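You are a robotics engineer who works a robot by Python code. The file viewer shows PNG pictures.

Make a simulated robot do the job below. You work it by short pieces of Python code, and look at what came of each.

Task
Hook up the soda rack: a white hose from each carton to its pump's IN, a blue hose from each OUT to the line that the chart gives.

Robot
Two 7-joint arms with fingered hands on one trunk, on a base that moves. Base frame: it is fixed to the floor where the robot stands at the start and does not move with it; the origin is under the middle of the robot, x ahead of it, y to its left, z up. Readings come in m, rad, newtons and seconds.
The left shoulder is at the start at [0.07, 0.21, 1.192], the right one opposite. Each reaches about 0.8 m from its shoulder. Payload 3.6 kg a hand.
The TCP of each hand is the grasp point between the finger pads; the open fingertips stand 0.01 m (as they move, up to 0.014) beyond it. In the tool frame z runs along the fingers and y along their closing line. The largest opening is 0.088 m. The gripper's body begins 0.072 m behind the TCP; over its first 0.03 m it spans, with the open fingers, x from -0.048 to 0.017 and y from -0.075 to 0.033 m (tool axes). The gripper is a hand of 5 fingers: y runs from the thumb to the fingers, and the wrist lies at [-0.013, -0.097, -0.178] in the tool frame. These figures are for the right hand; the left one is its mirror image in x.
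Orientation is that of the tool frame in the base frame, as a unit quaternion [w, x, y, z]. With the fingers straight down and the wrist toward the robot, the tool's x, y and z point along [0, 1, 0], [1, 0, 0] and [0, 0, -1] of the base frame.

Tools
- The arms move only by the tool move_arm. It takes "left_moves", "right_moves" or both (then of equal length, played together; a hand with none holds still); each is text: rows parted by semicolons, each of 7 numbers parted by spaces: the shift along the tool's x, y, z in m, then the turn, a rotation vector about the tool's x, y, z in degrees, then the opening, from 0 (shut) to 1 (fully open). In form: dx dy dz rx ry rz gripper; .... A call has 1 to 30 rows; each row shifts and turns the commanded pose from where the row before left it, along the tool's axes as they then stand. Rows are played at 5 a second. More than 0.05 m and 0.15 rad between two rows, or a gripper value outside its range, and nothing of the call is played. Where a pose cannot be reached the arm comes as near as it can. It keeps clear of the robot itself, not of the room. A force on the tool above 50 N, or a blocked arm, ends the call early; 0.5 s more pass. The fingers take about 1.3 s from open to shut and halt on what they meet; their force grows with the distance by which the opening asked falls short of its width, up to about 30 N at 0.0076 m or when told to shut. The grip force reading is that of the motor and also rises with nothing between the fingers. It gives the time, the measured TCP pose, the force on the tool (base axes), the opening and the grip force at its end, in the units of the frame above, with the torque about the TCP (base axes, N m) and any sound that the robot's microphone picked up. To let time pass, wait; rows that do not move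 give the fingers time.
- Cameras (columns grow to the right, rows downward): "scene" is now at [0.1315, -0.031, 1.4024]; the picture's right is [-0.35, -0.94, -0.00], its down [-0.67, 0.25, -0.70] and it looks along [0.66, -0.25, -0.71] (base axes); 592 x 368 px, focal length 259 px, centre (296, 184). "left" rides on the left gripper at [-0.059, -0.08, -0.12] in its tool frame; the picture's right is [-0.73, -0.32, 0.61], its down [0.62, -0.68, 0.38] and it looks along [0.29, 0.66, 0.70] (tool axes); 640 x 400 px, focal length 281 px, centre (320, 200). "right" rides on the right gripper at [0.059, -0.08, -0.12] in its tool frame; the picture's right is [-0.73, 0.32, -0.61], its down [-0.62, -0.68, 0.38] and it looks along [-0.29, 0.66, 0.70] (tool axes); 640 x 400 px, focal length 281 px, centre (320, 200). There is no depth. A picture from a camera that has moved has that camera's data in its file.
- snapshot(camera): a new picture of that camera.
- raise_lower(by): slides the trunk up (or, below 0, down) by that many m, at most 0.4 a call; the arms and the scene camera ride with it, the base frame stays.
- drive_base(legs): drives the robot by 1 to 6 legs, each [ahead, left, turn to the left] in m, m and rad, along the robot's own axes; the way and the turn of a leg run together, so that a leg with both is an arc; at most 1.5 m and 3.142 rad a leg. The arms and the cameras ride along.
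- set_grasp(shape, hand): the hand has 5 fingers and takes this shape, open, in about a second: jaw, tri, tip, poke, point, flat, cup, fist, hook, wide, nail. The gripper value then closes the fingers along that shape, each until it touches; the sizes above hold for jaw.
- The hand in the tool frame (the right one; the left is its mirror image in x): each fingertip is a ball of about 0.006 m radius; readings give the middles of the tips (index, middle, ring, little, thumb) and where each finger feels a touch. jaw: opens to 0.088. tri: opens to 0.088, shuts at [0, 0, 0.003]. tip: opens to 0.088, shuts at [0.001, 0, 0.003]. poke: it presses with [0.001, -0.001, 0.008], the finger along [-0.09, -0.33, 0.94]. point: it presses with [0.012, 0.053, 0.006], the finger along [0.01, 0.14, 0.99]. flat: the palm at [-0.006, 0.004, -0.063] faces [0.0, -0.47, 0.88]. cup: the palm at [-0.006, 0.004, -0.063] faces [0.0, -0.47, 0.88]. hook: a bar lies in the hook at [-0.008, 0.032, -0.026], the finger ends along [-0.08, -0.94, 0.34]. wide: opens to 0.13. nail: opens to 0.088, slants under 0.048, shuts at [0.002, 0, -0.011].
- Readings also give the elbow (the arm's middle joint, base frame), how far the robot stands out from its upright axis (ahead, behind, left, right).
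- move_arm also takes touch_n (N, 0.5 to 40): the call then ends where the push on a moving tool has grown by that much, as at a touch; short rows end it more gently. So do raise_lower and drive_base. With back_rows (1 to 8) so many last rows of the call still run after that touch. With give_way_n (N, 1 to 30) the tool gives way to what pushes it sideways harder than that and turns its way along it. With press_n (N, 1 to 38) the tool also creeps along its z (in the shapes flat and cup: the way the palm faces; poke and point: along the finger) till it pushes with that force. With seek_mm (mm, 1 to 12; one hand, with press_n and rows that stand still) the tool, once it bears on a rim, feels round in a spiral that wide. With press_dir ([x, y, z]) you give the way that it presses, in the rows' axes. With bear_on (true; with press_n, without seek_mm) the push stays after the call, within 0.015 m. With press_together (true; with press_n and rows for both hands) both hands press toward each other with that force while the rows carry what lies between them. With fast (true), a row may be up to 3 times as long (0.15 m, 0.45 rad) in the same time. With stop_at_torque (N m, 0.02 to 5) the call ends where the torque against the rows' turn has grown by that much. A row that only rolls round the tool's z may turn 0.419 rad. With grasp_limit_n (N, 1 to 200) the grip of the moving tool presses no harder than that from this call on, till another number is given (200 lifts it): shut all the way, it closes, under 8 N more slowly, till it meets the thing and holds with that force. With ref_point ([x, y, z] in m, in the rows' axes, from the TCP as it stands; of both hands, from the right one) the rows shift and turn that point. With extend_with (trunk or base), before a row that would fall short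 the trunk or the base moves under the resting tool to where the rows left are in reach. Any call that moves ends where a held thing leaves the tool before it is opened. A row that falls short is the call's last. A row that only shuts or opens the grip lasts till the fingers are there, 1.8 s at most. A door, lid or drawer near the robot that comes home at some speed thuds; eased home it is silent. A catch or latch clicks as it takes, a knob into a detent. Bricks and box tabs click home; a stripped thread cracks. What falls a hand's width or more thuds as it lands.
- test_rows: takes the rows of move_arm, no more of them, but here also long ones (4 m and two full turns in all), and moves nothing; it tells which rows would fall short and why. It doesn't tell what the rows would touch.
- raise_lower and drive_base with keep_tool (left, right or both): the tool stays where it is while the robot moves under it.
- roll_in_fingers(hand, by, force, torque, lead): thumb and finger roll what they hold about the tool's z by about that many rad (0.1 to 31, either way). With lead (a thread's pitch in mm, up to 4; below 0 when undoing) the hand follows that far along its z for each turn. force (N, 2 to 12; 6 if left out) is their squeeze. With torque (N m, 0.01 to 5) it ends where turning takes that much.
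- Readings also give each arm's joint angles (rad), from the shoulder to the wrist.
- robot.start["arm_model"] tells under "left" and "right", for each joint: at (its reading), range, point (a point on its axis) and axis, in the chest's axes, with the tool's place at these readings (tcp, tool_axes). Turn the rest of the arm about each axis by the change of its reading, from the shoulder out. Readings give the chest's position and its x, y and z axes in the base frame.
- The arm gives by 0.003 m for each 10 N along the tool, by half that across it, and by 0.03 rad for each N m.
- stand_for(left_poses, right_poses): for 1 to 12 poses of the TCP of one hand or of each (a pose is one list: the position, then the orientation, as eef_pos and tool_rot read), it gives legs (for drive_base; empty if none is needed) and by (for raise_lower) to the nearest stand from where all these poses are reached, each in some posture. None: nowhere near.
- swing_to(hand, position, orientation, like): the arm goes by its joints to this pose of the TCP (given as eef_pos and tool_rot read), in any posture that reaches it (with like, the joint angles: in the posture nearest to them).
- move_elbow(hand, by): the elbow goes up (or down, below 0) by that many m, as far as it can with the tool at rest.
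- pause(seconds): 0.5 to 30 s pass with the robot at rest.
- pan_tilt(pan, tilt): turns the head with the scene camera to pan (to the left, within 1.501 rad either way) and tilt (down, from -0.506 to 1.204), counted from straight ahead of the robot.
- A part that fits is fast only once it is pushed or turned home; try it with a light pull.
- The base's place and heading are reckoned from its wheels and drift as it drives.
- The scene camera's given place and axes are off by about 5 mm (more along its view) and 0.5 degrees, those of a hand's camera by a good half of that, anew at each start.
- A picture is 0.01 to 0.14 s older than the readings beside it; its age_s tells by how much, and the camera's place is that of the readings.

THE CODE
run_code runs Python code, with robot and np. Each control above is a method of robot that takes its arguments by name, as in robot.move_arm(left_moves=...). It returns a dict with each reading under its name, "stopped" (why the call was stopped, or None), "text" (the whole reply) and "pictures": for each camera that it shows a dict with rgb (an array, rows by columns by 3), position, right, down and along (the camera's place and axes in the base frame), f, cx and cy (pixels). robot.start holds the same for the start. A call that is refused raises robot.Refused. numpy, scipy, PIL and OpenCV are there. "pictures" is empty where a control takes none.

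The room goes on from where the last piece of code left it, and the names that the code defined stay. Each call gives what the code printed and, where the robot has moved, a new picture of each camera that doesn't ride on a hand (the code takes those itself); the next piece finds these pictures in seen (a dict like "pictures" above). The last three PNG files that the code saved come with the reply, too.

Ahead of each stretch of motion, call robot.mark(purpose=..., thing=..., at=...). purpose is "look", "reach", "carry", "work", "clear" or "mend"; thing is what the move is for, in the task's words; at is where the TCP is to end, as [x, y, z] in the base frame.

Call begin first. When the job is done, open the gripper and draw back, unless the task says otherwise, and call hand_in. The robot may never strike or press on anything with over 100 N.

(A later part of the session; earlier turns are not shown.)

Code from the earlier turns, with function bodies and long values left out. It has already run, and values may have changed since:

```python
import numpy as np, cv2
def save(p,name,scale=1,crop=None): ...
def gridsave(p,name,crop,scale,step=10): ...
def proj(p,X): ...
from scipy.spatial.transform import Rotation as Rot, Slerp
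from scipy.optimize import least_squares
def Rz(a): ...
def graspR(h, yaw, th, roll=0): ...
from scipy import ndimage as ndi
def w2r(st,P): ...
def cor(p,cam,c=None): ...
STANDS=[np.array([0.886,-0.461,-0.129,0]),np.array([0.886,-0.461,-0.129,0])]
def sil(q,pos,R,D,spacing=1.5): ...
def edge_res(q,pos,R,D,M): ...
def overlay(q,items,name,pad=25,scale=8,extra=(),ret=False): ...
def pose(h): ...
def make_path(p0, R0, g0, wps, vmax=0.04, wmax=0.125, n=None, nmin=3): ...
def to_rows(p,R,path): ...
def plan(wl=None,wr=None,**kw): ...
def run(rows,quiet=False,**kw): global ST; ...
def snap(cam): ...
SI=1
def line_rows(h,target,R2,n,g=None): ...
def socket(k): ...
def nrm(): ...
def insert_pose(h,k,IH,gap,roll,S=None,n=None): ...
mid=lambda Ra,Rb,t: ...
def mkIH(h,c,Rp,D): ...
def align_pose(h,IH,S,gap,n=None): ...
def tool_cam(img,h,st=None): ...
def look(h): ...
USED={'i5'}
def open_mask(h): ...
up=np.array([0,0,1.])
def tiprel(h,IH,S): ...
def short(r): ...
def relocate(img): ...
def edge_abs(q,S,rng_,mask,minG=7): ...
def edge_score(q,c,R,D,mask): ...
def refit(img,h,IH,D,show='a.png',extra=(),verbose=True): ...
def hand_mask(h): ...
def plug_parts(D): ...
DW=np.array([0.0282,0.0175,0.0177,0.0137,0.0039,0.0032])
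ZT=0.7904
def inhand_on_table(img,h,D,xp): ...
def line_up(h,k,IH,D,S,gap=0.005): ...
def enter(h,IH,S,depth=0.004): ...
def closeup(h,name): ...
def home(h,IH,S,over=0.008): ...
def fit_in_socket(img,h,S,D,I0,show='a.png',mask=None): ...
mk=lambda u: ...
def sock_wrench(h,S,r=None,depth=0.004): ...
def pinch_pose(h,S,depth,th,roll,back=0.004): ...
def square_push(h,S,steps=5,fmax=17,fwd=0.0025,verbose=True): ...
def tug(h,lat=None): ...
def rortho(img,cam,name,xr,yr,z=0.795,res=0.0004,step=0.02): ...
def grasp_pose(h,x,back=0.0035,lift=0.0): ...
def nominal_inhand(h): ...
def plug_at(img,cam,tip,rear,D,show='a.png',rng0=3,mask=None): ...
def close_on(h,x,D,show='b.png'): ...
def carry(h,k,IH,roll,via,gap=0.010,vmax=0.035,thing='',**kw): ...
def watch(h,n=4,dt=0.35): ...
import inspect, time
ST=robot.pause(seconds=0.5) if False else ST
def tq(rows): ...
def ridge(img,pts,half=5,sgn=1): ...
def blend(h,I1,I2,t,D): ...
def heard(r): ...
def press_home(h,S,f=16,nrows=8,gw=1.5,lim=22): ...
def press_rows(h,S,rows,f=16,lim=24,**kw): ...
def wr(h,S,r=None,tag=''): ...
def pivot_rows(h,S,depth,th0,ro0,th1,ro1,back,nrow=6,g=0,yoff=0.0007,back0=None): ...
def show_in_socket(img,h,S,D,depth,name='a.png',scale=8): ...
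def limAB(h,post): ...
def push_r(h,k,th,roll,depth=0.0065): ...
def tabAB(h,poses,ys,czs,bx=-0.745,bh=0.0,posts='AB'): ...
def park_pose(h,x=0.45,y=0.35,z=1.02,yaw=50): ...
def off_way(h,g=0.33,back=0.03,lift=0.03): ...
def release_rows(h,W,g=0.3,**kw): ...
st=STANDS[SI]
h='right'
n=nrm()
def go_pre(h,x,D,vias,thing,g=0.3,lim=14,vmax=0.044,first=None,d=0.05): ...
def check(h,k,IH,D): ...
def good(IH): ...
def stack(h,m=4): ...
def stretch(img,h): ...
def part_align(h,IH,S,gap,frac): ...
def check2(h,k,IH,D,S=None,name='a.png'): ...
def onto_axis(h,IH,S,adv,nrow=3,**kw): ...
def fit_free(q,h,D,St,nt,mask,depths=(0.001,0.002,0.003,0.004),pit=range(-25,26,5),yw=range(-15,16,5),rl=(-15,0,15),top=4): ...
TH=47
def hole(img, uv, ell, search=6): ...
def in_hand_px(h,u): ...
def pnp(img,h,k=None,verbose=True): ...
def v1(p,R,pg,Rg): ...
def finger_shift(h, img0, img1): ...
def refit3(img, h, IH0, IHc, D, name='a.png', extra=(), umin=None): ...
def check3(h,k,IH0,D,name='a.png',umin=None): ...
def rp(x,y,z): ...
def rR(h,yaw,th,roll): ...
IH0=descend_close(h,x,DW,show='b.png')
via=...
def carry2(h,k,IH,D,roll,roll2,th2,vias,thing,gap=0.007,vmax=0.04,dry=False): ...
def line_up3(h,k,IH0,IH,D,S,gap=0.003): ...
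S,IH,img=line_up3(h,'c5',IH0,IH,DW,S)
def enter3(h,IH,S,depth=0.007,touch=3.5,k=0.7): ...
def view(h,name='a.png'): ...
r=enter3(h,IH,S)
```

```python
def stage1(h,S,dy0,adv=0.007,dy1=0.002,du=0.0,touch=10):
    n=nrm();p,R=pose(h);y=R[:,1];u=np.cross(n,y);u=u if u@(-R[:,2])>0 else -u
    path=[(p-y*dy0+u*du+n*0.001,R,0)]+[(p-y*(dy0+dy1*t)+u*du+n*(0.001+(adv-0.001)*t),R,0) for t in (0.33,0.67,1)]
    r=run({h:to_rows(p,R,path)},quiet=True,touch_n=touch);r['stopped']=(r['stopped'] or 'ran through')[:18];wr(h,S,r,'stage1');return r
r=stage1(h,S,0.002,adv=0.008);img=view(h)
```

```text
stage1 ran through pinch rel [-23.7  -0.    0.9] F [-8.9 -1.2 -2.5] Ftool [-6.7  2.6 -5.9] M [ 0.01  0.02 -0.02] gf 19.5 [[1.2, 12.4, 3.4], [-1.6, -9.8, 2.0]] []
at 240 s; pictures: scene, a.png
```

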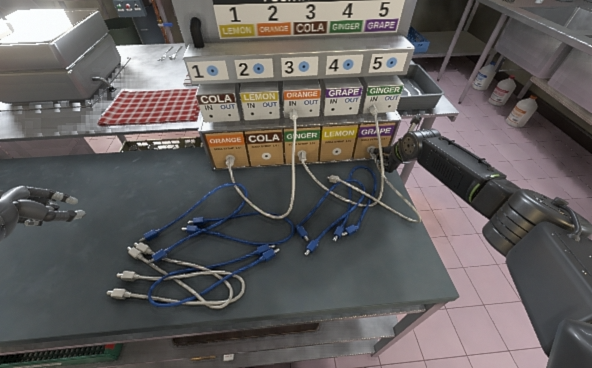

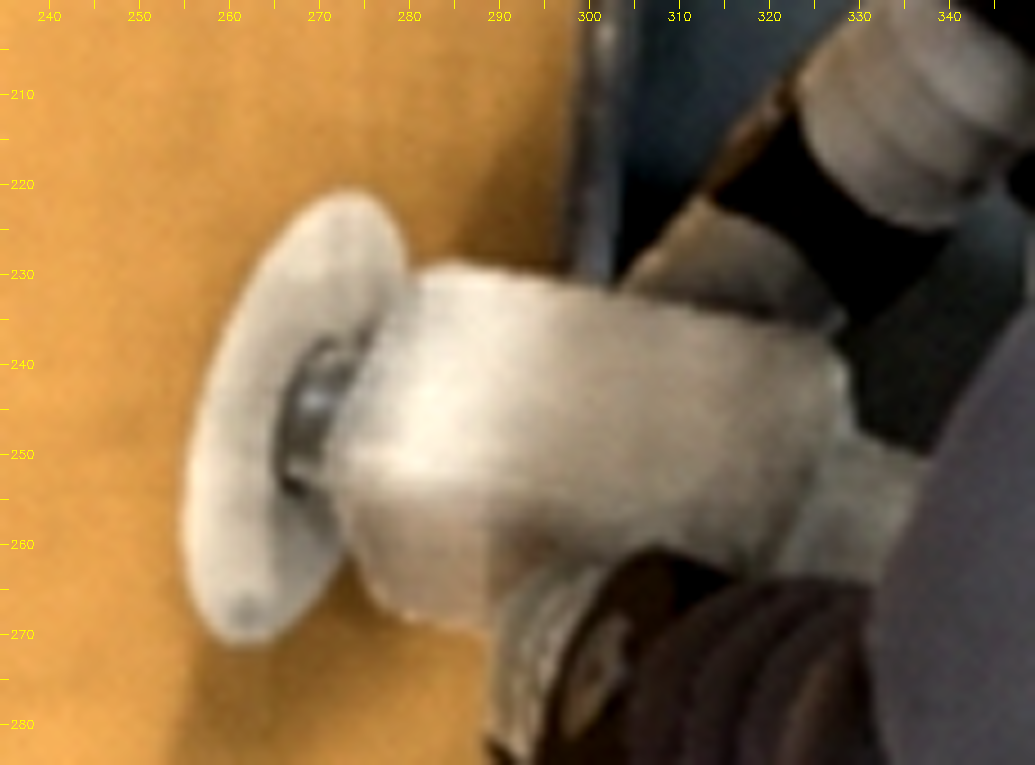

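```python
def stage2(h,S,adv=0.011,dy=0.0035,du=0.0,nrow=3,wait=2):
    n=nrm();p,R=pose(h);y=R[:,1];u=np.cross(n,y);u=u if u@(-R[:,2])>0 else -u
    path=[(p,R,0)]*wait+[(p+(-y*dy+u*du+n*adv)*(i+1)/nrow,R,0) for i in range(nrow)]
    r=run({h:to_rows(p,R,path)},quiet=True,grasp_limit_n=30);wr(h,S,r,'stage2');return r
r=stage2(h,S);img=view(h)
```

```text
stage2 None pinch rel [-17.2  -0.7   4.8] F [-20.2  -0.1  -3.1] Ftool [-15.6   2.5 -12.9] M [ 0.03  0.06 -0.09] gf 30.0 [[0.0, 16.1, 4.8], [-6.0, -6.1, -0.2]] []
at 241 s; pictures: scene, a.png
```

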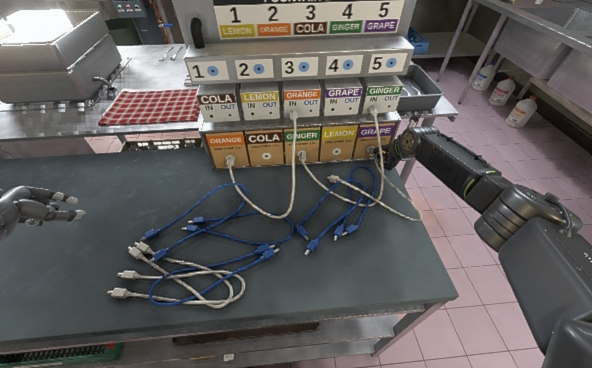

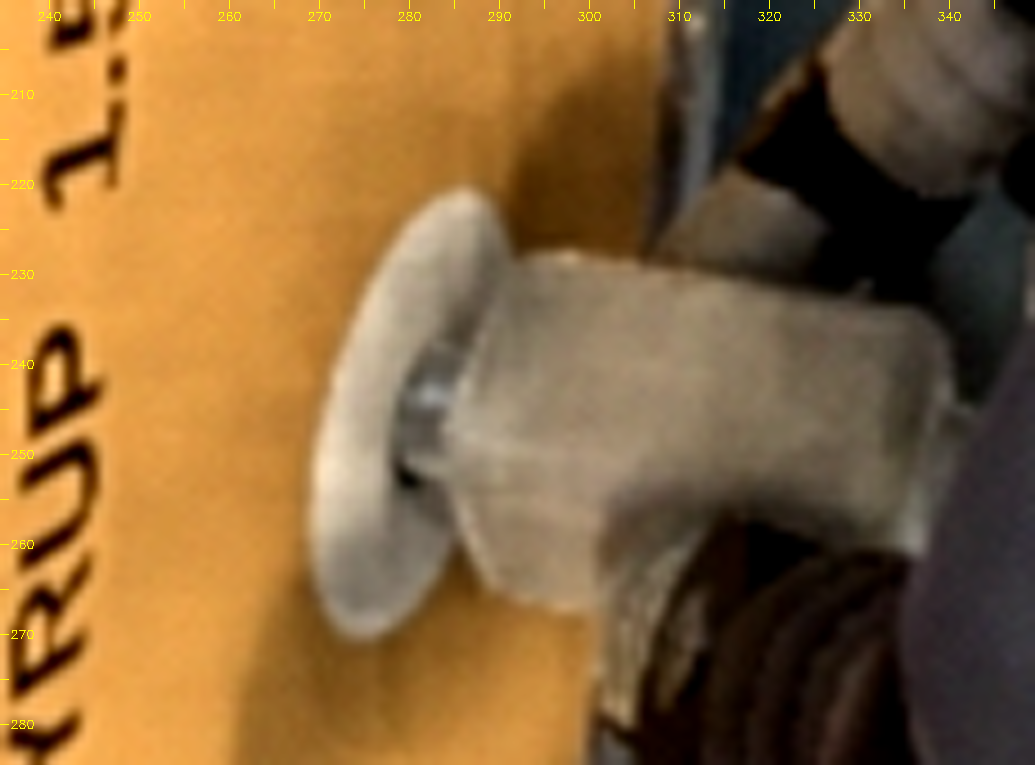

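```python
ok=square_push(h,S,steps=2,fmax=26,fwd=0.003);wr(h,S);img=view(h)
```

```text
step [3.  1.2 1.4] F [-21.4  -0.4  -2.2] M [ 0.05  0.08 -0.08] moved [ 2.8 -1.9  1.8] [[-0.0, 17.0, 4.0], [-8.0, -4.0, -1.0]] []
step [3.  2.3 1.9] F [-16.9  -2.6  -3.3] M [ 0.03  0.07 -0.08] moved [ 9.  -0.2  2.3] [[-1.0, 18.0, 4.0], [-8.0, -3.0, -1.0]] ['heard: snap']
 None pinch rel [-8.2  1.1  6.8] F [-15.9  -2.9  -3. ] Ftool [-10.9   4.1 -11.6] M [ 0.03  0.08 -0.08] gf 29.8 [[-1.2, 17.8, 4.2], [-7.5, -2.8, -1.3]] ['heard: snap']
at 242 s; pictures: scene, a.png
```

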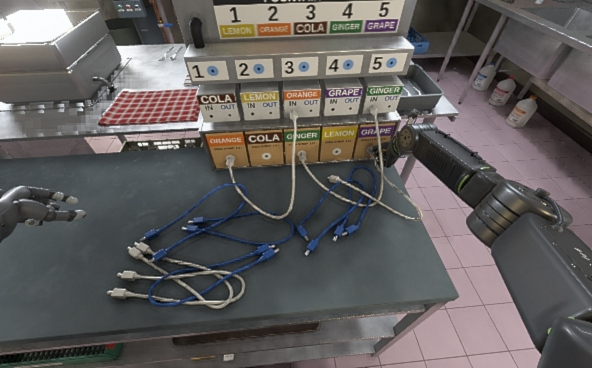

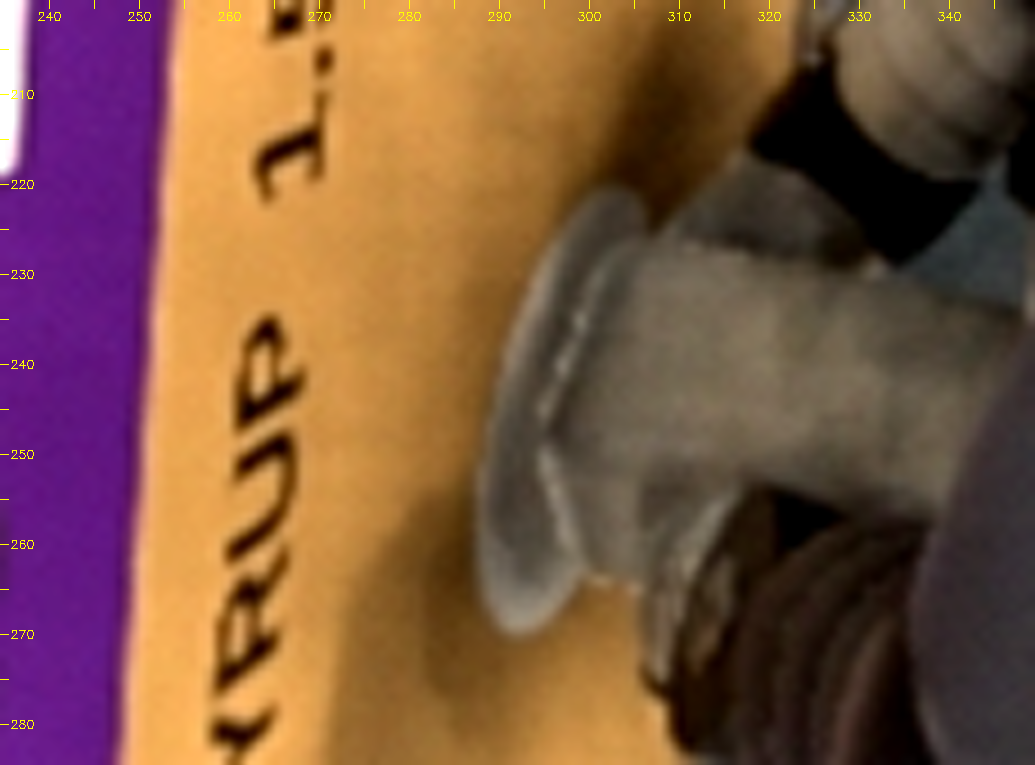

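```python
dd,Fx=tug(h);USED.add('c5');wr(h,S)
S0=snap('scene');gridsave(S0,'a.png',(290,140,430,260),8,10)
rortho(S0,'scene','c.png',(-0.42,0.02),(-0.35,0.15),z=0.80,res=0.0005,step=0.05)
```

```text
tug: moved mm -5.2 F [ 5.4 -2.  -0.7] []
 None pinch rel [-12.5   3.8   7.1] F [ 5.4 -2.  -0.7] Ftool [4.7 1.8 2.9] M [-0.04  0.04  0.02] gf 30.2 [[0.3, 18.2, 3.4], [-3.2, -3.3, -0.4]] []
at 243 s; pictures: scene, a.png, c.png
```

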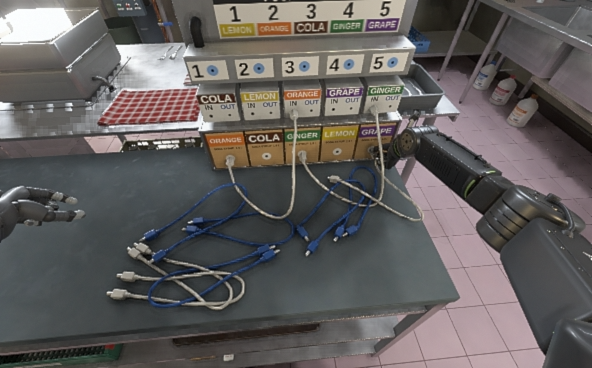

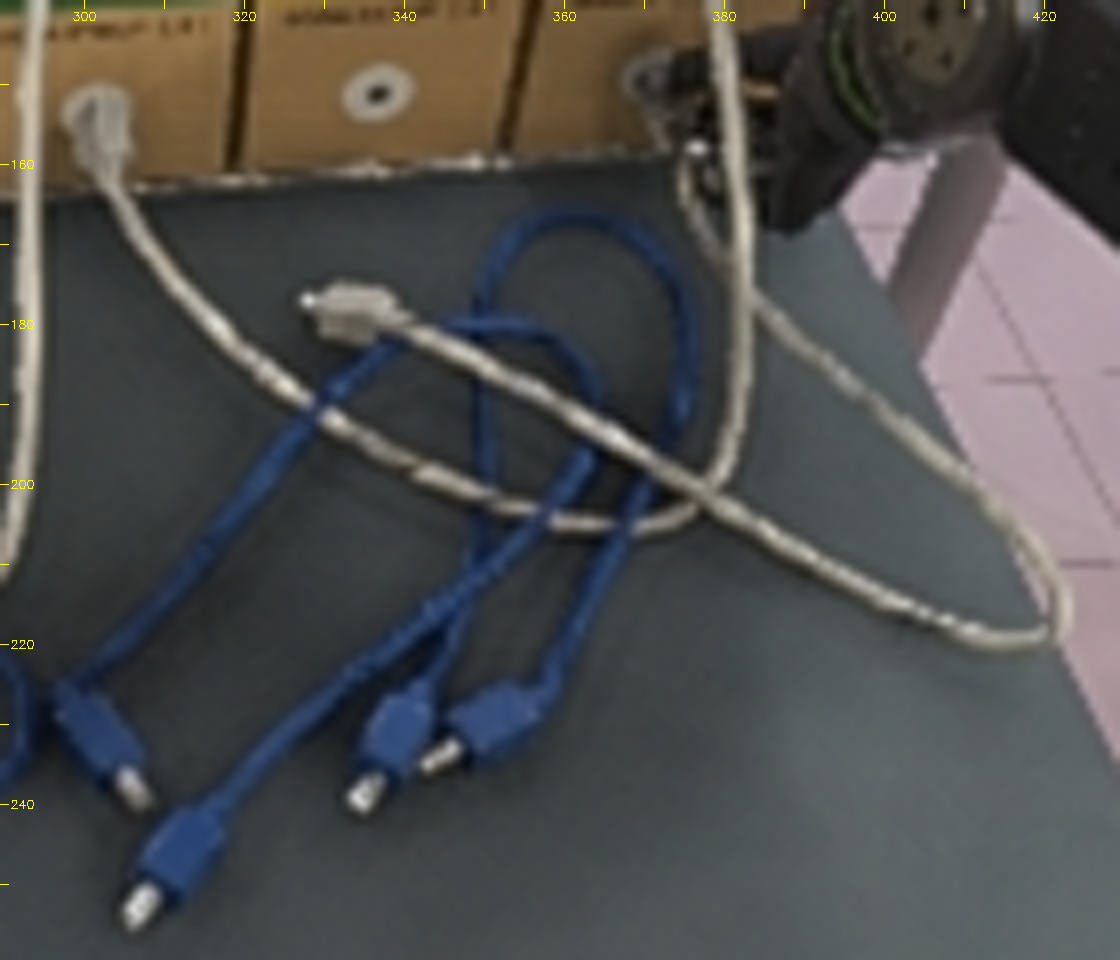

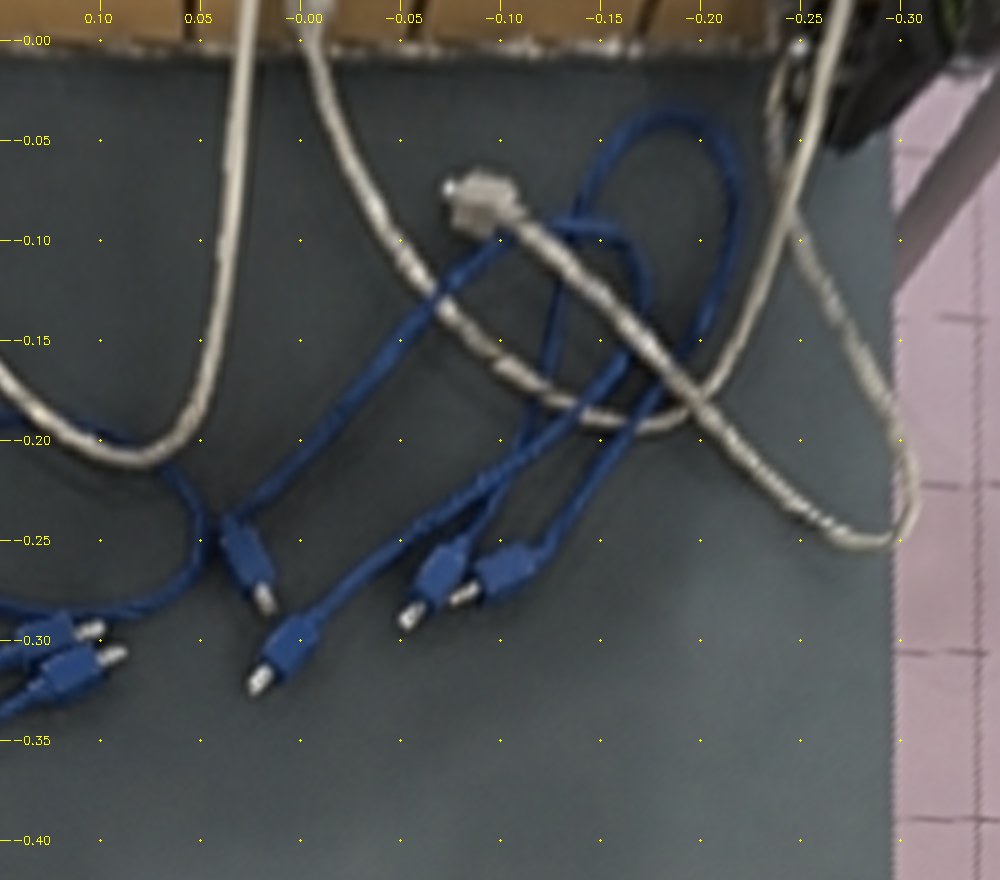

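```python
def Rp_of(yaw,pitch,roll=0): return Rz(np.radians(yaw)+STANDS[SI][2])@Rot.from_euler('YX',[pitch,roll],degrees=True).as_matrix()
def grasp6(h,c,Rp,back=0.004,dz=-0.0005,th=None):
    R=Rp@graspR(h,0,TH if th is None else th);return c+Rp@[-back,0,dz]-R@[0,0,0.003],R
c1,Rp1=rp(-0.091,-0.089,0.8045),Rp_of(48,25)
qs=cor(S0,'scene');overlay(qs,[(c1,Rp1,DW)],'c.png',15,16)
pg,Rg=grasp6(h,c1,Rp1);pre=pg-Rg[:,2]*0.05;p,R=pose(h)
W=off_way(h,g=0.3,back=0.03,lift=0.035)
W+=[(rp(-0.16,-0.29,0.89),mid(R,Rg,0.2),0.3),(rp(-0.235,-0.21,0.885),mid(R,Rg,0.55),0.3),(rp(-0.17,-0.115,0.875),mid(R,Rg,0.9),0.3),(pre,Rg,0.3)]
rows=release_rows(h,W,g=0.34,vmax=0.04);dn=Rg.T@(pg-pre)
print(len(rows[h]),tq({h:rows[h]+['%.4f %.4f %.4f 0 0 0 0.3'%tuple(dn)]}),[w2r(st,w[0]).round(3) for w in W])
```

```text
17 every row is in reach [array([-0.022, -0.233,  0.853]), array([-0.044, -0.252,  0.866]), array([-0.16, -0.29,  0.89]), array([-0.235, -0.21 ,  0.885]), array([-0.17 , -0.115,  0.875]), array([-0.107, -0.107,  0.855])]
at 243 s; pictures: scene, c.png
```

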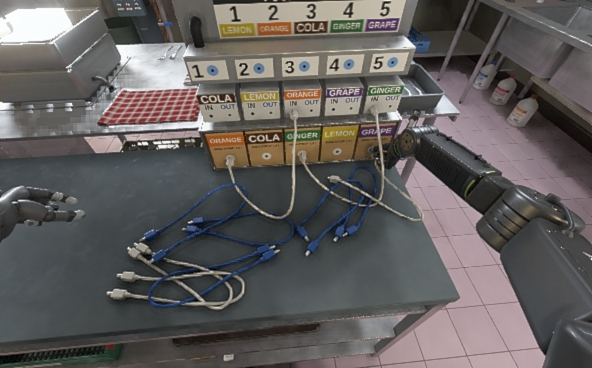

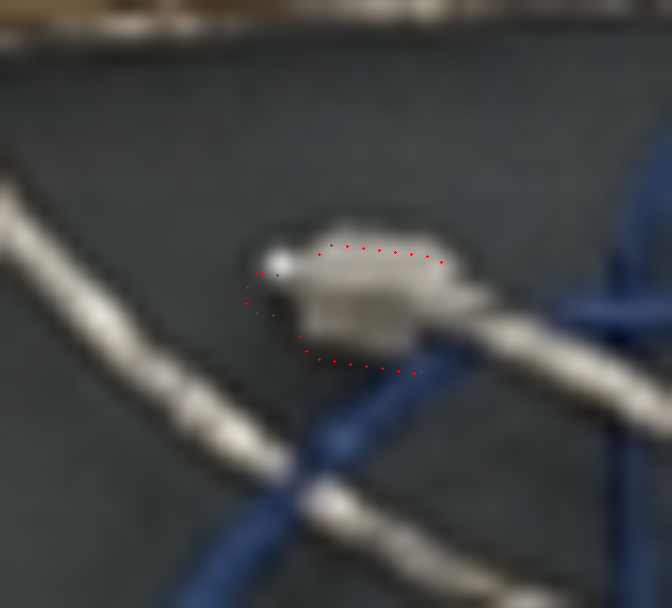

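```python
def off_way(h,g=0.3,back=0.03,lift=0.03):
    p,R=pose(h);n=nrm();y=R[:,1];u=np.cross(n,y);u=u if u@(-R[:,2]+ (R[:,0] if h=='right' else -R[:,0]))>0 else -u
    ft=np.array(ST[h+'_fingertips']);p=p+y*(ft[0,1]+ft[4,1])/2
    return [(p-n*0.008+u*0.012,R,g),(p-n*back+u*lift,R,g)]
def release_rows(h,W,g=0.3,**kw):
    ft=np.array(ST[h+'_fingertips']);dy=0.7*(ft[0,1]+ft[4,1])/2;p,R=pose(h);p1=p+R[:,1]*dy
    return {h:to_rows(p,R,[(p1,R,g),(p1,R,g)][:(2 if abs(dy)>0.0005 else 1)]+make_path(p1,R,g,W,**kw))}
c1=c1+n*0.004;pg,Rg=grasp6(h,c1,Rp1);pre=pg-Rg[:,2]*0.05
W=off_way(h,g=0.3,back=0.03,lift=0.035)+W[2:5]+[(pre,Rg,0.3)]
rows=release_rows(h,W,g=0.3,vmax=0.04)
robot.mark(purpose='reach',thing='GRAPE white hose, second plug',at=pg.tolist())
r=run(rows,quiet=True,grasp_limit_n=19);short(r);print(r['stopped'],heard(r),r[h+'_joint angles'])
img=look(h);save(img,'b.png',scale=2);overlay(cor(img,h),[(c1,Rp1,DW)],'a.png',30,7)
```

```text
None [] [1.089, 0.686, -1.379, 1.527, 0.49, -1.155, 1.902]
at 247 s; pictures: scene, b.png, a.png
```

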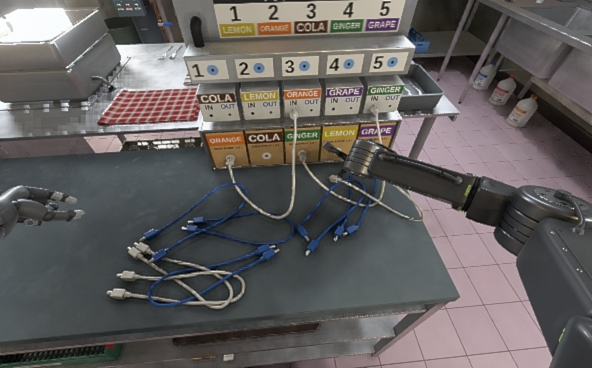

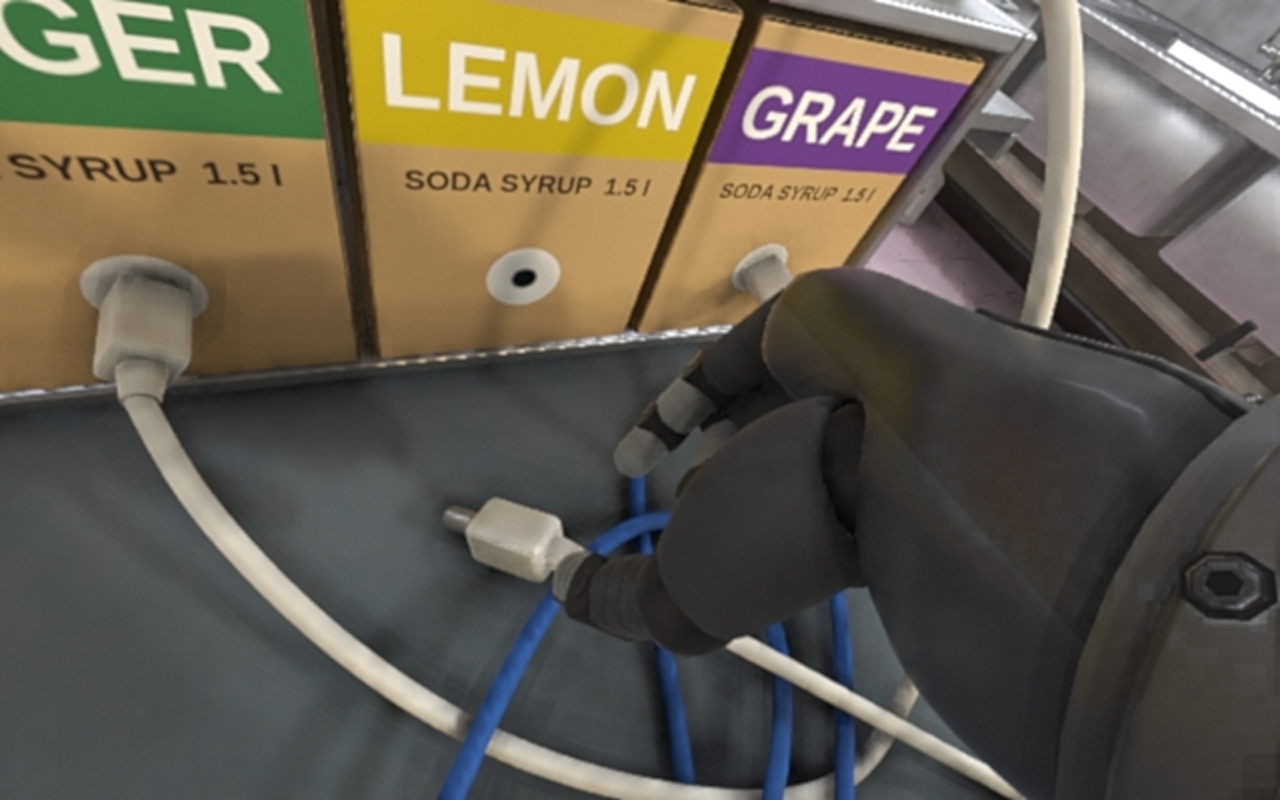

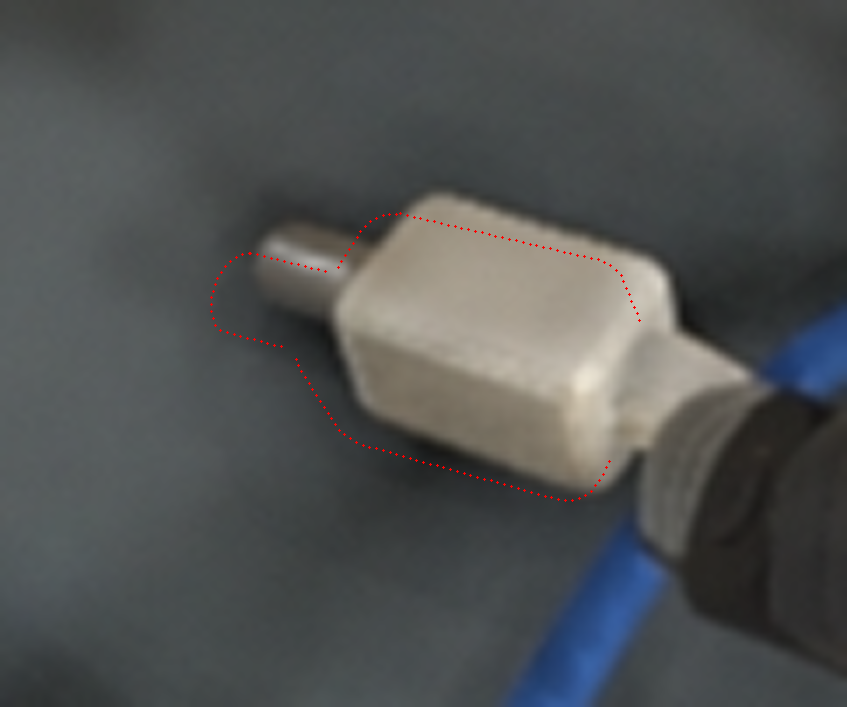

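```python
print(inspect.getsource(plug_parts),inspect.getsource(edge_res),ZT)
def fit6(views,c0,Rp0,D,touch=True,span=0.008,names=('a.png','c.png'),yaws=(-10,0,10),pits=(0,),rolls=(0,),zsig=0.01):
    # views: [(q,mask,weight)], first is the hand view
    V=np.concatenate(plug_parts(D)[:2]);q,mask,_=views[0]
    def PR(x):return c0+x[:3],Rot.from_rotvec([0,0,x[5]]).as_matrix()@Rp0@Rot.from_rotvec([0,x[4],0]).as_matrix()@Rot.from_rotvec([x[3],0,0]).as_matrix()
    g=np.arange(-span,span+1e-6,0.0016);cand=[]
    if 'gx' not in q:edge_score(q,c0,Rp0,D,mask)
    for yw in yaws:
      for pt in pits:
        for rl in rolls:
            x=np.r_[0,0,0,np.radians([rl,pt,yw])];c,Rr=PR(x)
            if touch:x[2]=ZT-(V@Rr.T+c)[:,2].min();c,Rr=PR(x)
            S_=sil(q,c,Rr,D,1.5);U0=np.array([s[4] for s in S_]);N=np.array([s[5] for s in S_]);ok=np.array([not mask(u) for u in U0]);U0,N=U0[ok],N[ok];u0=proj(q,c)
            DD=np.array([[a,b,0] for a in g for b in g]);sh=proj(q,c+DD)-u0;U=(U0[None]+sh[:,None]-0.5).reshape(-1,2);NN=np.tile(N,(len(DD),1))
            G=np.stack([ndi.map_coordinates(q['gx'][...,k],[U[:,1],U[:,0]],order=1)*NN[:,0]+ndi.map_coordinates(q['gy'][...,k],[U[:,1],U[:,0]],order=1)*NN[:,1] for k in range(3)],1)
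            sc=np.minimum(np.linalg.norm(G,axis=1),18).reshape(len(DD),-1).mean(1);i=sc.argmax();x=x.copy();x[:2]=DD[i,:2];cand.append((-sc[i],x))
    cand.sort(key=lambda t:t[0]);sols=[]
    for _,x in cand[:3]:
        for it in range(5):
            Ms=[edge_abs(v,sil(v,*PR(x),D,1.0),(3 if it<2 else 1.5) if j==0 else 1.5,m) if (j==0 or it>1) else [] for j,(v,m,w) in enumerate(views)]
            def f(x):
                c,Rr=PR(x);out=[w*edge_res(v,c,Rr,D,M) for (v,m,w),M in zip(views,Ms) if len(M)]
                return np.concatenate(out+[[((V@Rr.T+c)[:,2].min()-ZT)/0.0002 if touch else x[2]/zsig],x[3:]/0.8])
            s=least_squares(f,x,loss='soft_l1',f_scale=0.5,x_scale=[1e-3]*3+[.03]*3,max_nfev=15);x=s.x
        sols.append((-edge_score(q,*PR(x),D,mask)+s.cost/len(s.fun)*10,x,np.std(s.fun[:len(Ms[0])]),len(Ms[0])))
    sols.sort(key=lambda t:t[0])
    for sc,x,e,m in sols:
        c,Rr=PR(x);print(round(sc,2),w2r(STANDS[SI],c).round(4),'yaw,pitch,roll',Rot.from_matrix(Rz(STANDS[SI][2]).T@Rr).as_euler('ZYX',degrees=True).round(1),round(e,2),m)
    c,Rr=PR(sols[0][1])
    for (v,m,w),nm,sc in zip(views,names,(7,16)):
        if nm:overlay(v,[(c,Rr,D)],nm,30 if sc==7 else 15,sc)
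    return c,Rr
nomask=lambda u:False
c1,Rp1=fit6([(cor(img,h),open_mask(h),1),(cor(S0,'scene'),nomask,0.4)],c1,Rp1,DW,rolls=(0,15),pits=(-8,0))
```

```text
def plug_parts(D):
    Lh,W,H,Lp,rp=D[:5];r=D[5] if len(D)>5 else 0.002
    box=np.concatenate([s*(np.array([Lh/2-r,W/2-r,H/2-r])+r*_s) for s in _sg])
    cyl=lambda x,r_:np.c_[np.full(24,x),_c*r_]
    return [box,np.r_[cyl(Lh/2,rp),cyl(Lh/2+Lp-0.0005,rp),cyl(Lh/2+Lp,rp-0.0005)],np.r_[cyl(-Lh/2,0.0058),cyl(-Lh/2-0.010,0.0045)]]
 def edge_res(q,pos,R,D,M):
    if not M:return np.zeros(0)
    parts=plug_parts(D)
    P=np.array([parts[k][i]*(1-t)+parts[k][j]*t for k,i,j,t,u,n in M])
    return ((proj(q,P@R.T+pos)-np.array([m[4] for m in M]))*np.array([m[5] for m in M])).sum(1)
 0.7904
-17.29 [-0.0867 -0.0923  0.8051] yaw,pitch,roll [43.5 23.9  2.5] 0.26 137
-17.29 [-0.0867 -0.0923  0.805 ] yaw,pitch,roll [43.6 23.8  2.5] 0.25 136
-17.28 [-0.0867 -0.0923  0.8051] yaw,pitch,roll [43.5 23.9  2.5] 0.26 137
at 247 s; pictures: a.png, c.png
```

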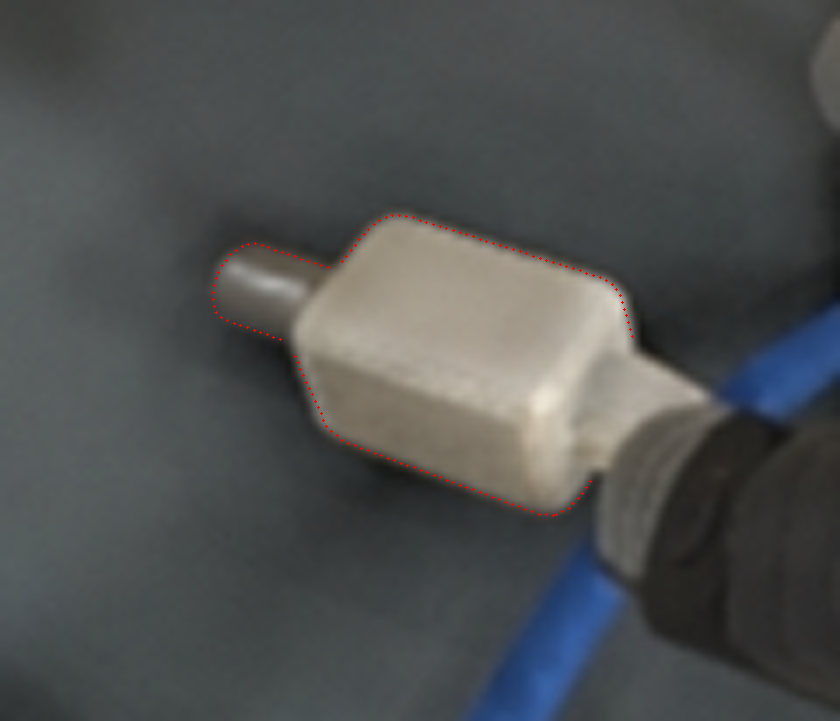

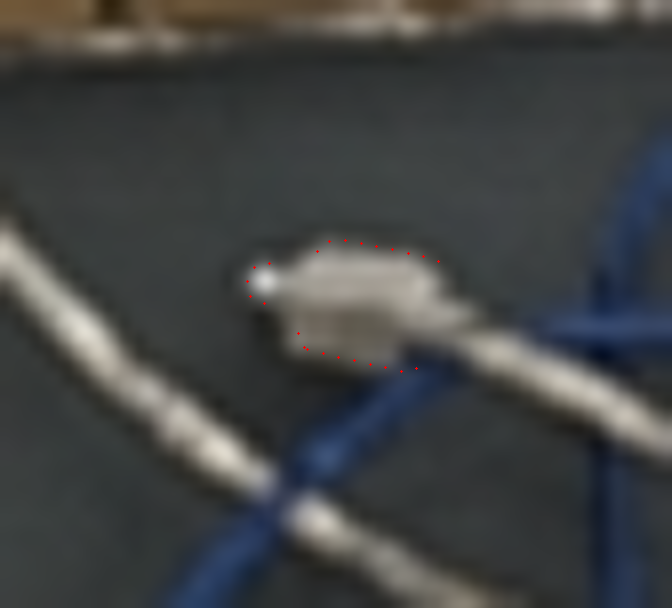

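```python
def descend6(h,c,Rp,D,g=0.285,side=0.0003,dz=-0.0005,show='b.png',touch=True):
    pg,Rg=grasp6(h,c,Rp,dz=dz);pg=pg+Rg[:,1]*side
    rows=plan(**{'w'+h[0]:[(pg+Rp@[-0.007,0,0.02],Rg,g),(pg,Rg,g)]},vmax=0.016);txt=tq(rows)
    if 'every row' not in txt:print(txt);return None
    r=run(rows,quiet=True);short(r);p,R=pose(h);e=Rp.T@(p-pg)
    print('down: err mm',np.round(e*1e3,1),'F',r[h+'_contact_force'],r.get(h+'_touch'),r['stopped'])
    if r['stopped'] or np.abs(e).max()>0.0035 or np.linalg.norm(r[h+'_contact_force'])>6:
        view(h,show);return None
    return close6(h,c,Rp,D,show,touch)
def close6(h,c,Rp,D,show='b.png',touch=True):
    r=run({h:['0 0 0 0 0 0 0']},quiet=True);ft=np.array(r[h+'_fingertips'])[[0,4]];print('closed: w',r[h+'_gripper_width'],'gf',r[h+'_grip_force'],r.get(h+'_touch'),ft.tolist())
    img=look(h);p,R=pose(h);q=tool_cam(img,h);mask=hand_mask(h);V=np.concatenate(plug_parts(D)[:2])
    a=R.T@Rp[:,0];a[1]=0;a/=np.linalg.norm(a);y=np.array([0,np.sign((R.T@Rp)[1,1]),0.]);R0=np.stack([a,y,np.cross(a,y)],1);c0=R.T@(c-p);c0[1]=-0.0005
    def PR(x):return c0+R0@x[:3],R0@Rot.from_rotvec(x[3:]).as_matrix()
    cand=sorted([(-edge_score(q,*PR(np.r_[dx,0,dz,0,pt,0]),D,mask),dx,dz,pt) for dx in (-0.003,-0.0015,0,0.0015,0.003) for dz in (-0.002,0,0.002) for pt in (-0.12,0,0.12)]);sols=[]
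    for _,dx,dz,pt in cand[:2]:
        x=np.r_[dx,0,dz,0,pt,0]
        for it in range(4):
            M=edge_abs(q,sil(q,*PR(x),D,1.0),2.5 if it<2 else 1.5,mask)
            def f(x):
                cc,Rr=PR(x);lo=((V@Rr.T+cc)@R.T+p)[:,2].min()-ZT
                return np.r_[edge_res(q,cc,Rr,D,M),x[:3]/[0.004,0.0004,0.003],x[3:]/[0.03,0.15,0.025],lo/0.0012 if touch else 0]
            s=least_squares(f,x,loss='soft_l1',f_scale=0.5,x_scale=[1e-3]*3+[.03]*3,max_nfev=12);x=s.x
        sols.append((-edge_score(q,*PR(x),D,mask)+s.cost/len(M)*10,x,np.std(s.fun[:-7])))
    sols.sort(key=lambda t:t[0]);I=mkIH(h,*PR(sols[0][1]),D);I['img']=img
    print('in hand: offset mm',np.round(I['x'][:3]*1e3,1),'rot',np.round(np.degrees(I['x'][3:]),1),round(sols[0][2],2))
    overlay(q,[(I['c'],I['R'],D)],show,30,8);return I
TH=54
IH0=descend6(h,c1,Rp1,DW)
```

```text
down: err mm [ 0.3  1.8 -2.5] F [0.0, -0.3, -0.2] None None
closed: w 0.0113 gf 19.4 [[0.0, 0.0086, 0.003], None, None, None, [-0.0002, -0.0079, 0.0031]] [[0.0011, 0.0115, 0.0028], [-0.0007, -0.0108, 0.0036]]
in hand: offset mm [-1.5  0.4  1.3] rot [-1.3 -0.5  1.9] 0.21
at 250 s; pictures: scene, b.png
```

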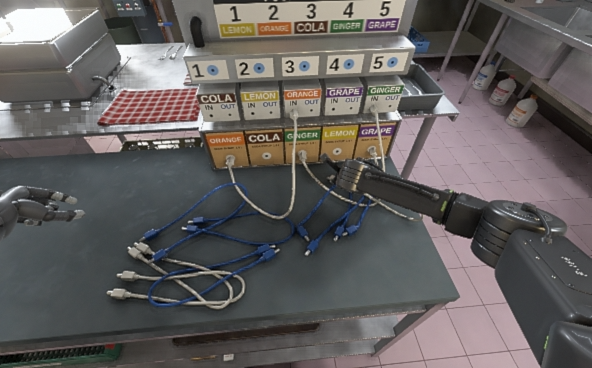

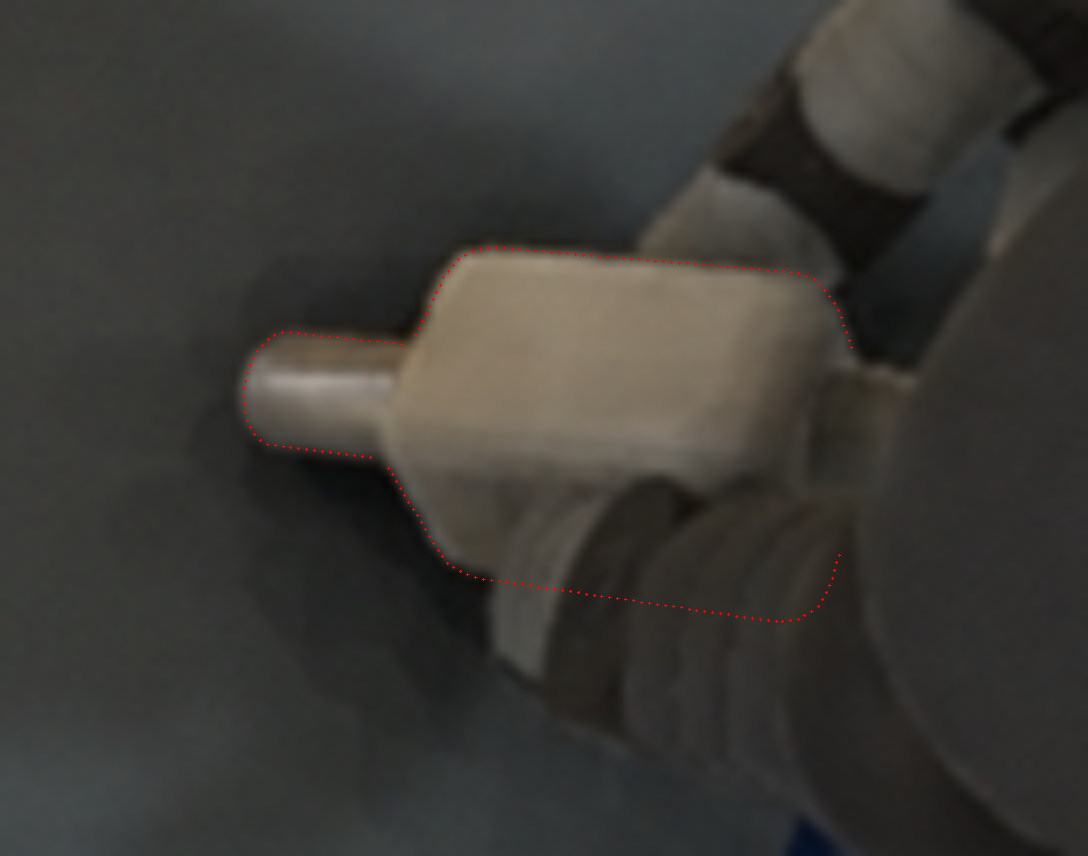

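```python
def via(p,R,pi,Ri): return [(p+up*0.04-n*0.005,R,0),(pi-n*0.065-up*0.05,mid(R,Ri,0.65),0),(pi-n*0.025,Ri,0)]
r=carry2(h,'i4',IH0,DW,55,55,TH+4,[via],'GRAPE white hose to GRAPE pump IN',vmax=0.04)
if r:S,IH,img=check3(h,'i4',IH0,DW)
```

```text
15 rows 15 +5: every row is in reach
carried None F [0.4, -0.6, 0.0] w 0.0107 gf 19.3 q [1.047, 0.499, -0.859, 1.36, 0.649, -1.281, 2.916] [[0.0011, 0.0115, 0.0028], [-0.0018, -0.0111, 0.002]] []
pnp {'o3': [0.0, -0.0], 'i4': [0.0, -0.0], 'o4': [-0.1, 0.1]} shift [ 0.5 -0.9  0.7] along ray -0.5 +- 0.7
thumb [-1.2  0.3] 0.92 index [ 0.6 -0.1] 0.92 -> yaw 2.9 | fit slip [-0.3 -0.1 -0.3] roll,pitch,yaw [-3.3  3.8  1.3] 94 0.36
tip rel [-8.6  1.7 -1.7] axis off [ 3.7 -1.4]
at 254 s; pictures: scene, a.png
```

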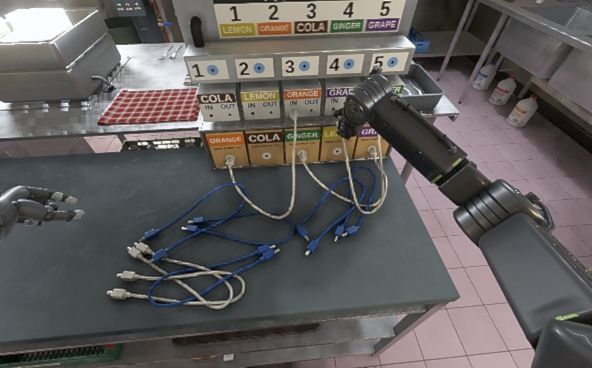

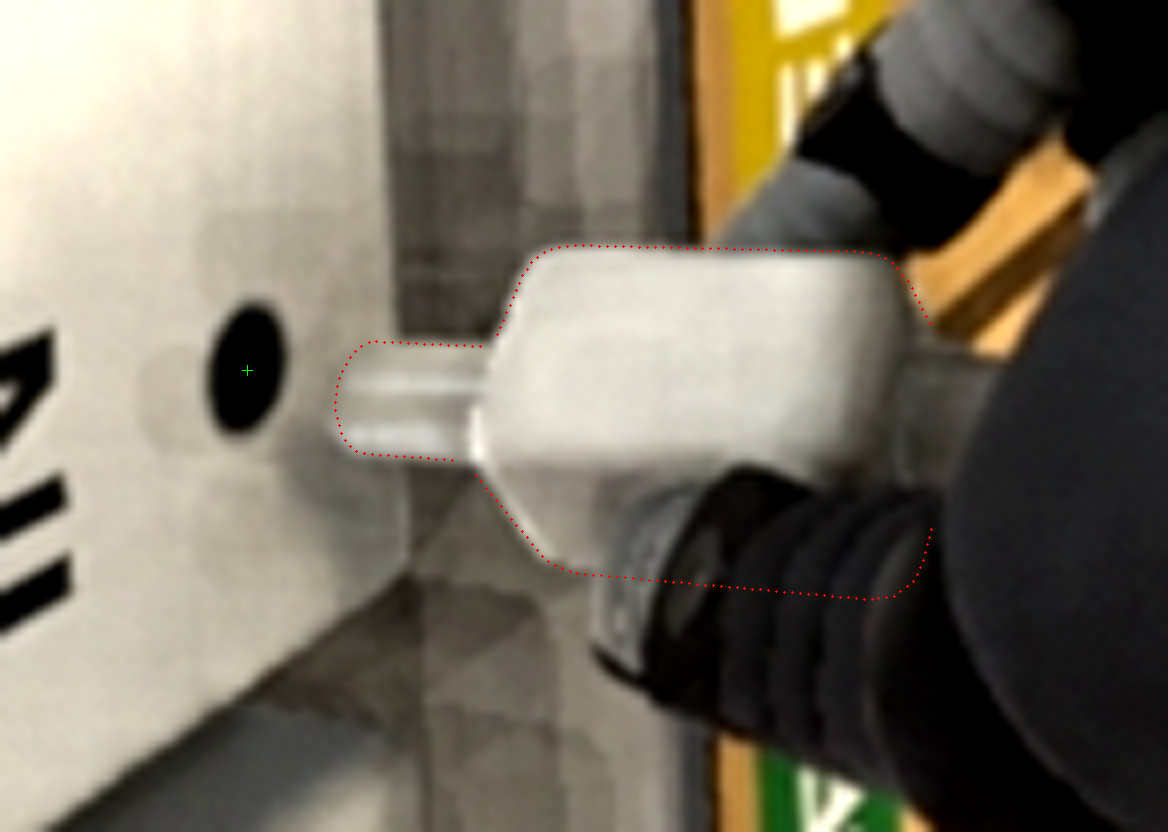

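```python
def line_up3(h,k,IH0,IH,D,S,gap=0.0045,frac=0.7):
    pi,Ri=part_align(h,IH,S,gap,frac);p,R=pose(h)
    nrow=max(2,int(np.ceil(max(np.linalg.norm(pi-p)/0.006,Rot.from_matrix(R.T@Ri).magnitude()/0.07))))
    r=run(line_rows(h,pi,Ri,nrow),quiet=True);short(r)
    return check3(h,k,IH0,D,name='b.png')
def lined(h,IH,S,tol=0.0018,ang=5):
    a=Rz(STANDS[SI][2]).T@pose(h)[1]@IH['a'];return np.linalg.norm(tiprel(h,IH,S)[1:])<tol*1e3 and np.degrees(np.linalg.norm(a[1:]))<ang
robot.mark(purpose='work',thing='GRAPE white hose into GRAPE pump IN',at=(align_pose(h,IH,S,-0.0137)[0]).tolist())
S,IH,img=line_up3(h,'i4',IH0,IH,DW,S)
if lined(h,IH,S):
    r=enter3(h,IH,S);img=view(h);print(r[h+'_joint angles'])
```

```text
pnp {'o3': [-0.8, 0.4], 'i4': [0.5, -0.2], 'o4': [-1.0, 0.5]} shift [1.2 0.4 1.3] along ray -0.1 +- 0.8
thumb [-0.4  0.2] 0.9 index [ 0.5 -0.1] 0.95 -> yaw 1.5 | fit slip [ 0.1 -0.2 -0.3] roll,pitch,yaw [-3.1  0.1  1.5] 96 0.3
tip rel [-4.5 -1.6  1.8] axis off [-1.5  2.1]
at 255 s; pictures: scene, b.png
```

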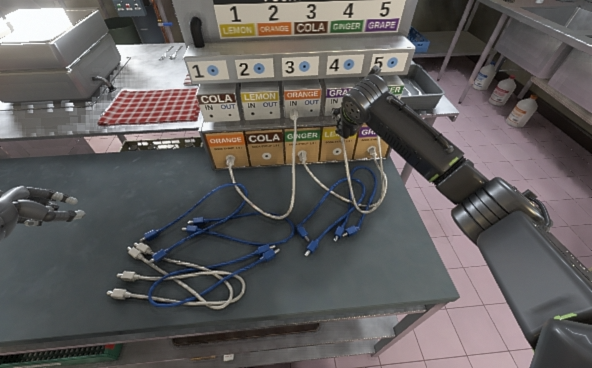

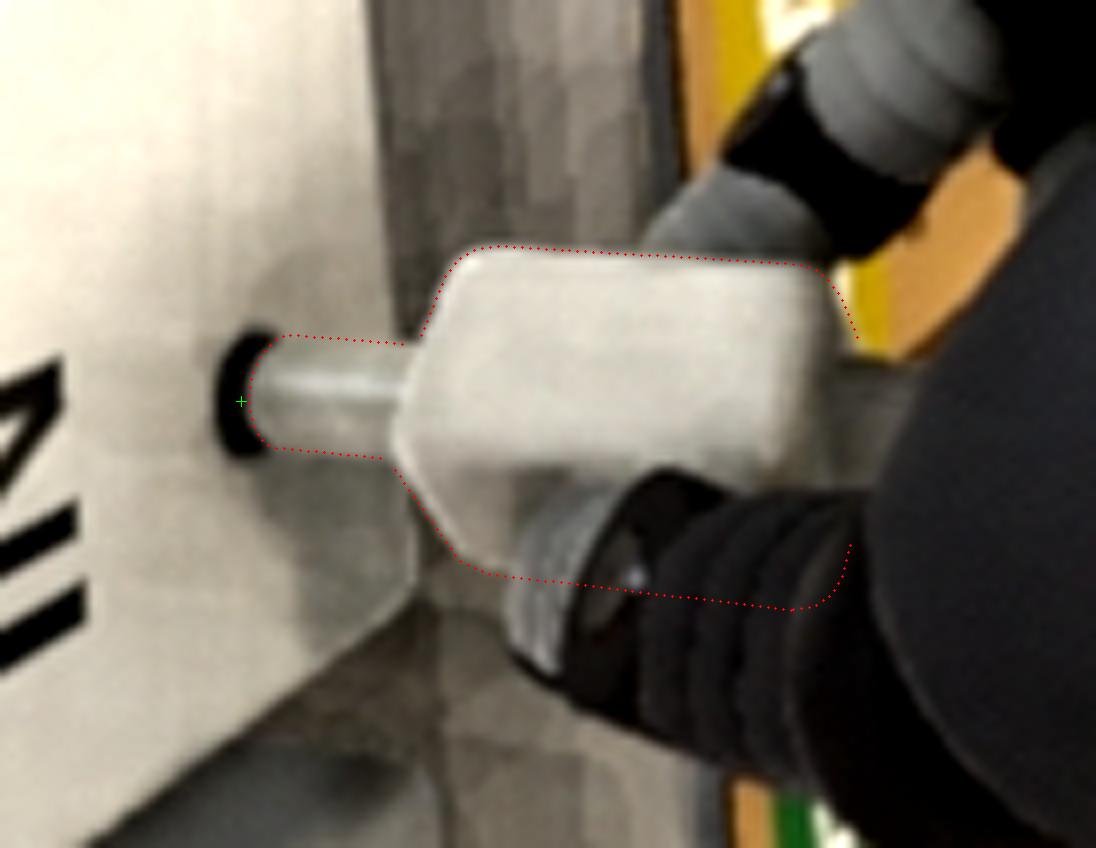

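```python
def pnp_wo(img,h,k):
    was=k in USED;USED.add(k)
    try:return pnp(img,h,k)
    finally:
        if not was:USED.discard(k)
S=pnp_wo(img,h,'i4');print(tiprel(h,IH,S).round(1),proj(cor(img,h),S))
r=enter3(h,IH,S,k=0.65);img=view(h);print(r[h+'_joint angles'])
```

```text
pnp {'o3': [0.0, -0.0], 'o4': [0.0, 0.0]} shift [0.6 0.  0.7] along ray -0.2 +- 0.7
[-3.8 -1.3  2.3] [254.5812 251.3913]
enter stopped in row 6 ( pinch rel [-25.2  -0.5  -2.7] F [-1.7 -0.9  0.5] Ftool [-0.1  0.1 -2. ] M [-0.01 -0.02 -0.01] gf 19.4 [[1.1, 11.5, 2.8], [-2.5, -11.0, 1.6]] []
  tip rel [ 4.1 -2.1 -0.7]
[1.07, 0.464, -0.88, 1.292, 0.616, -1.253, 2.953]
at 257 s; pictures: scene, a.png
```

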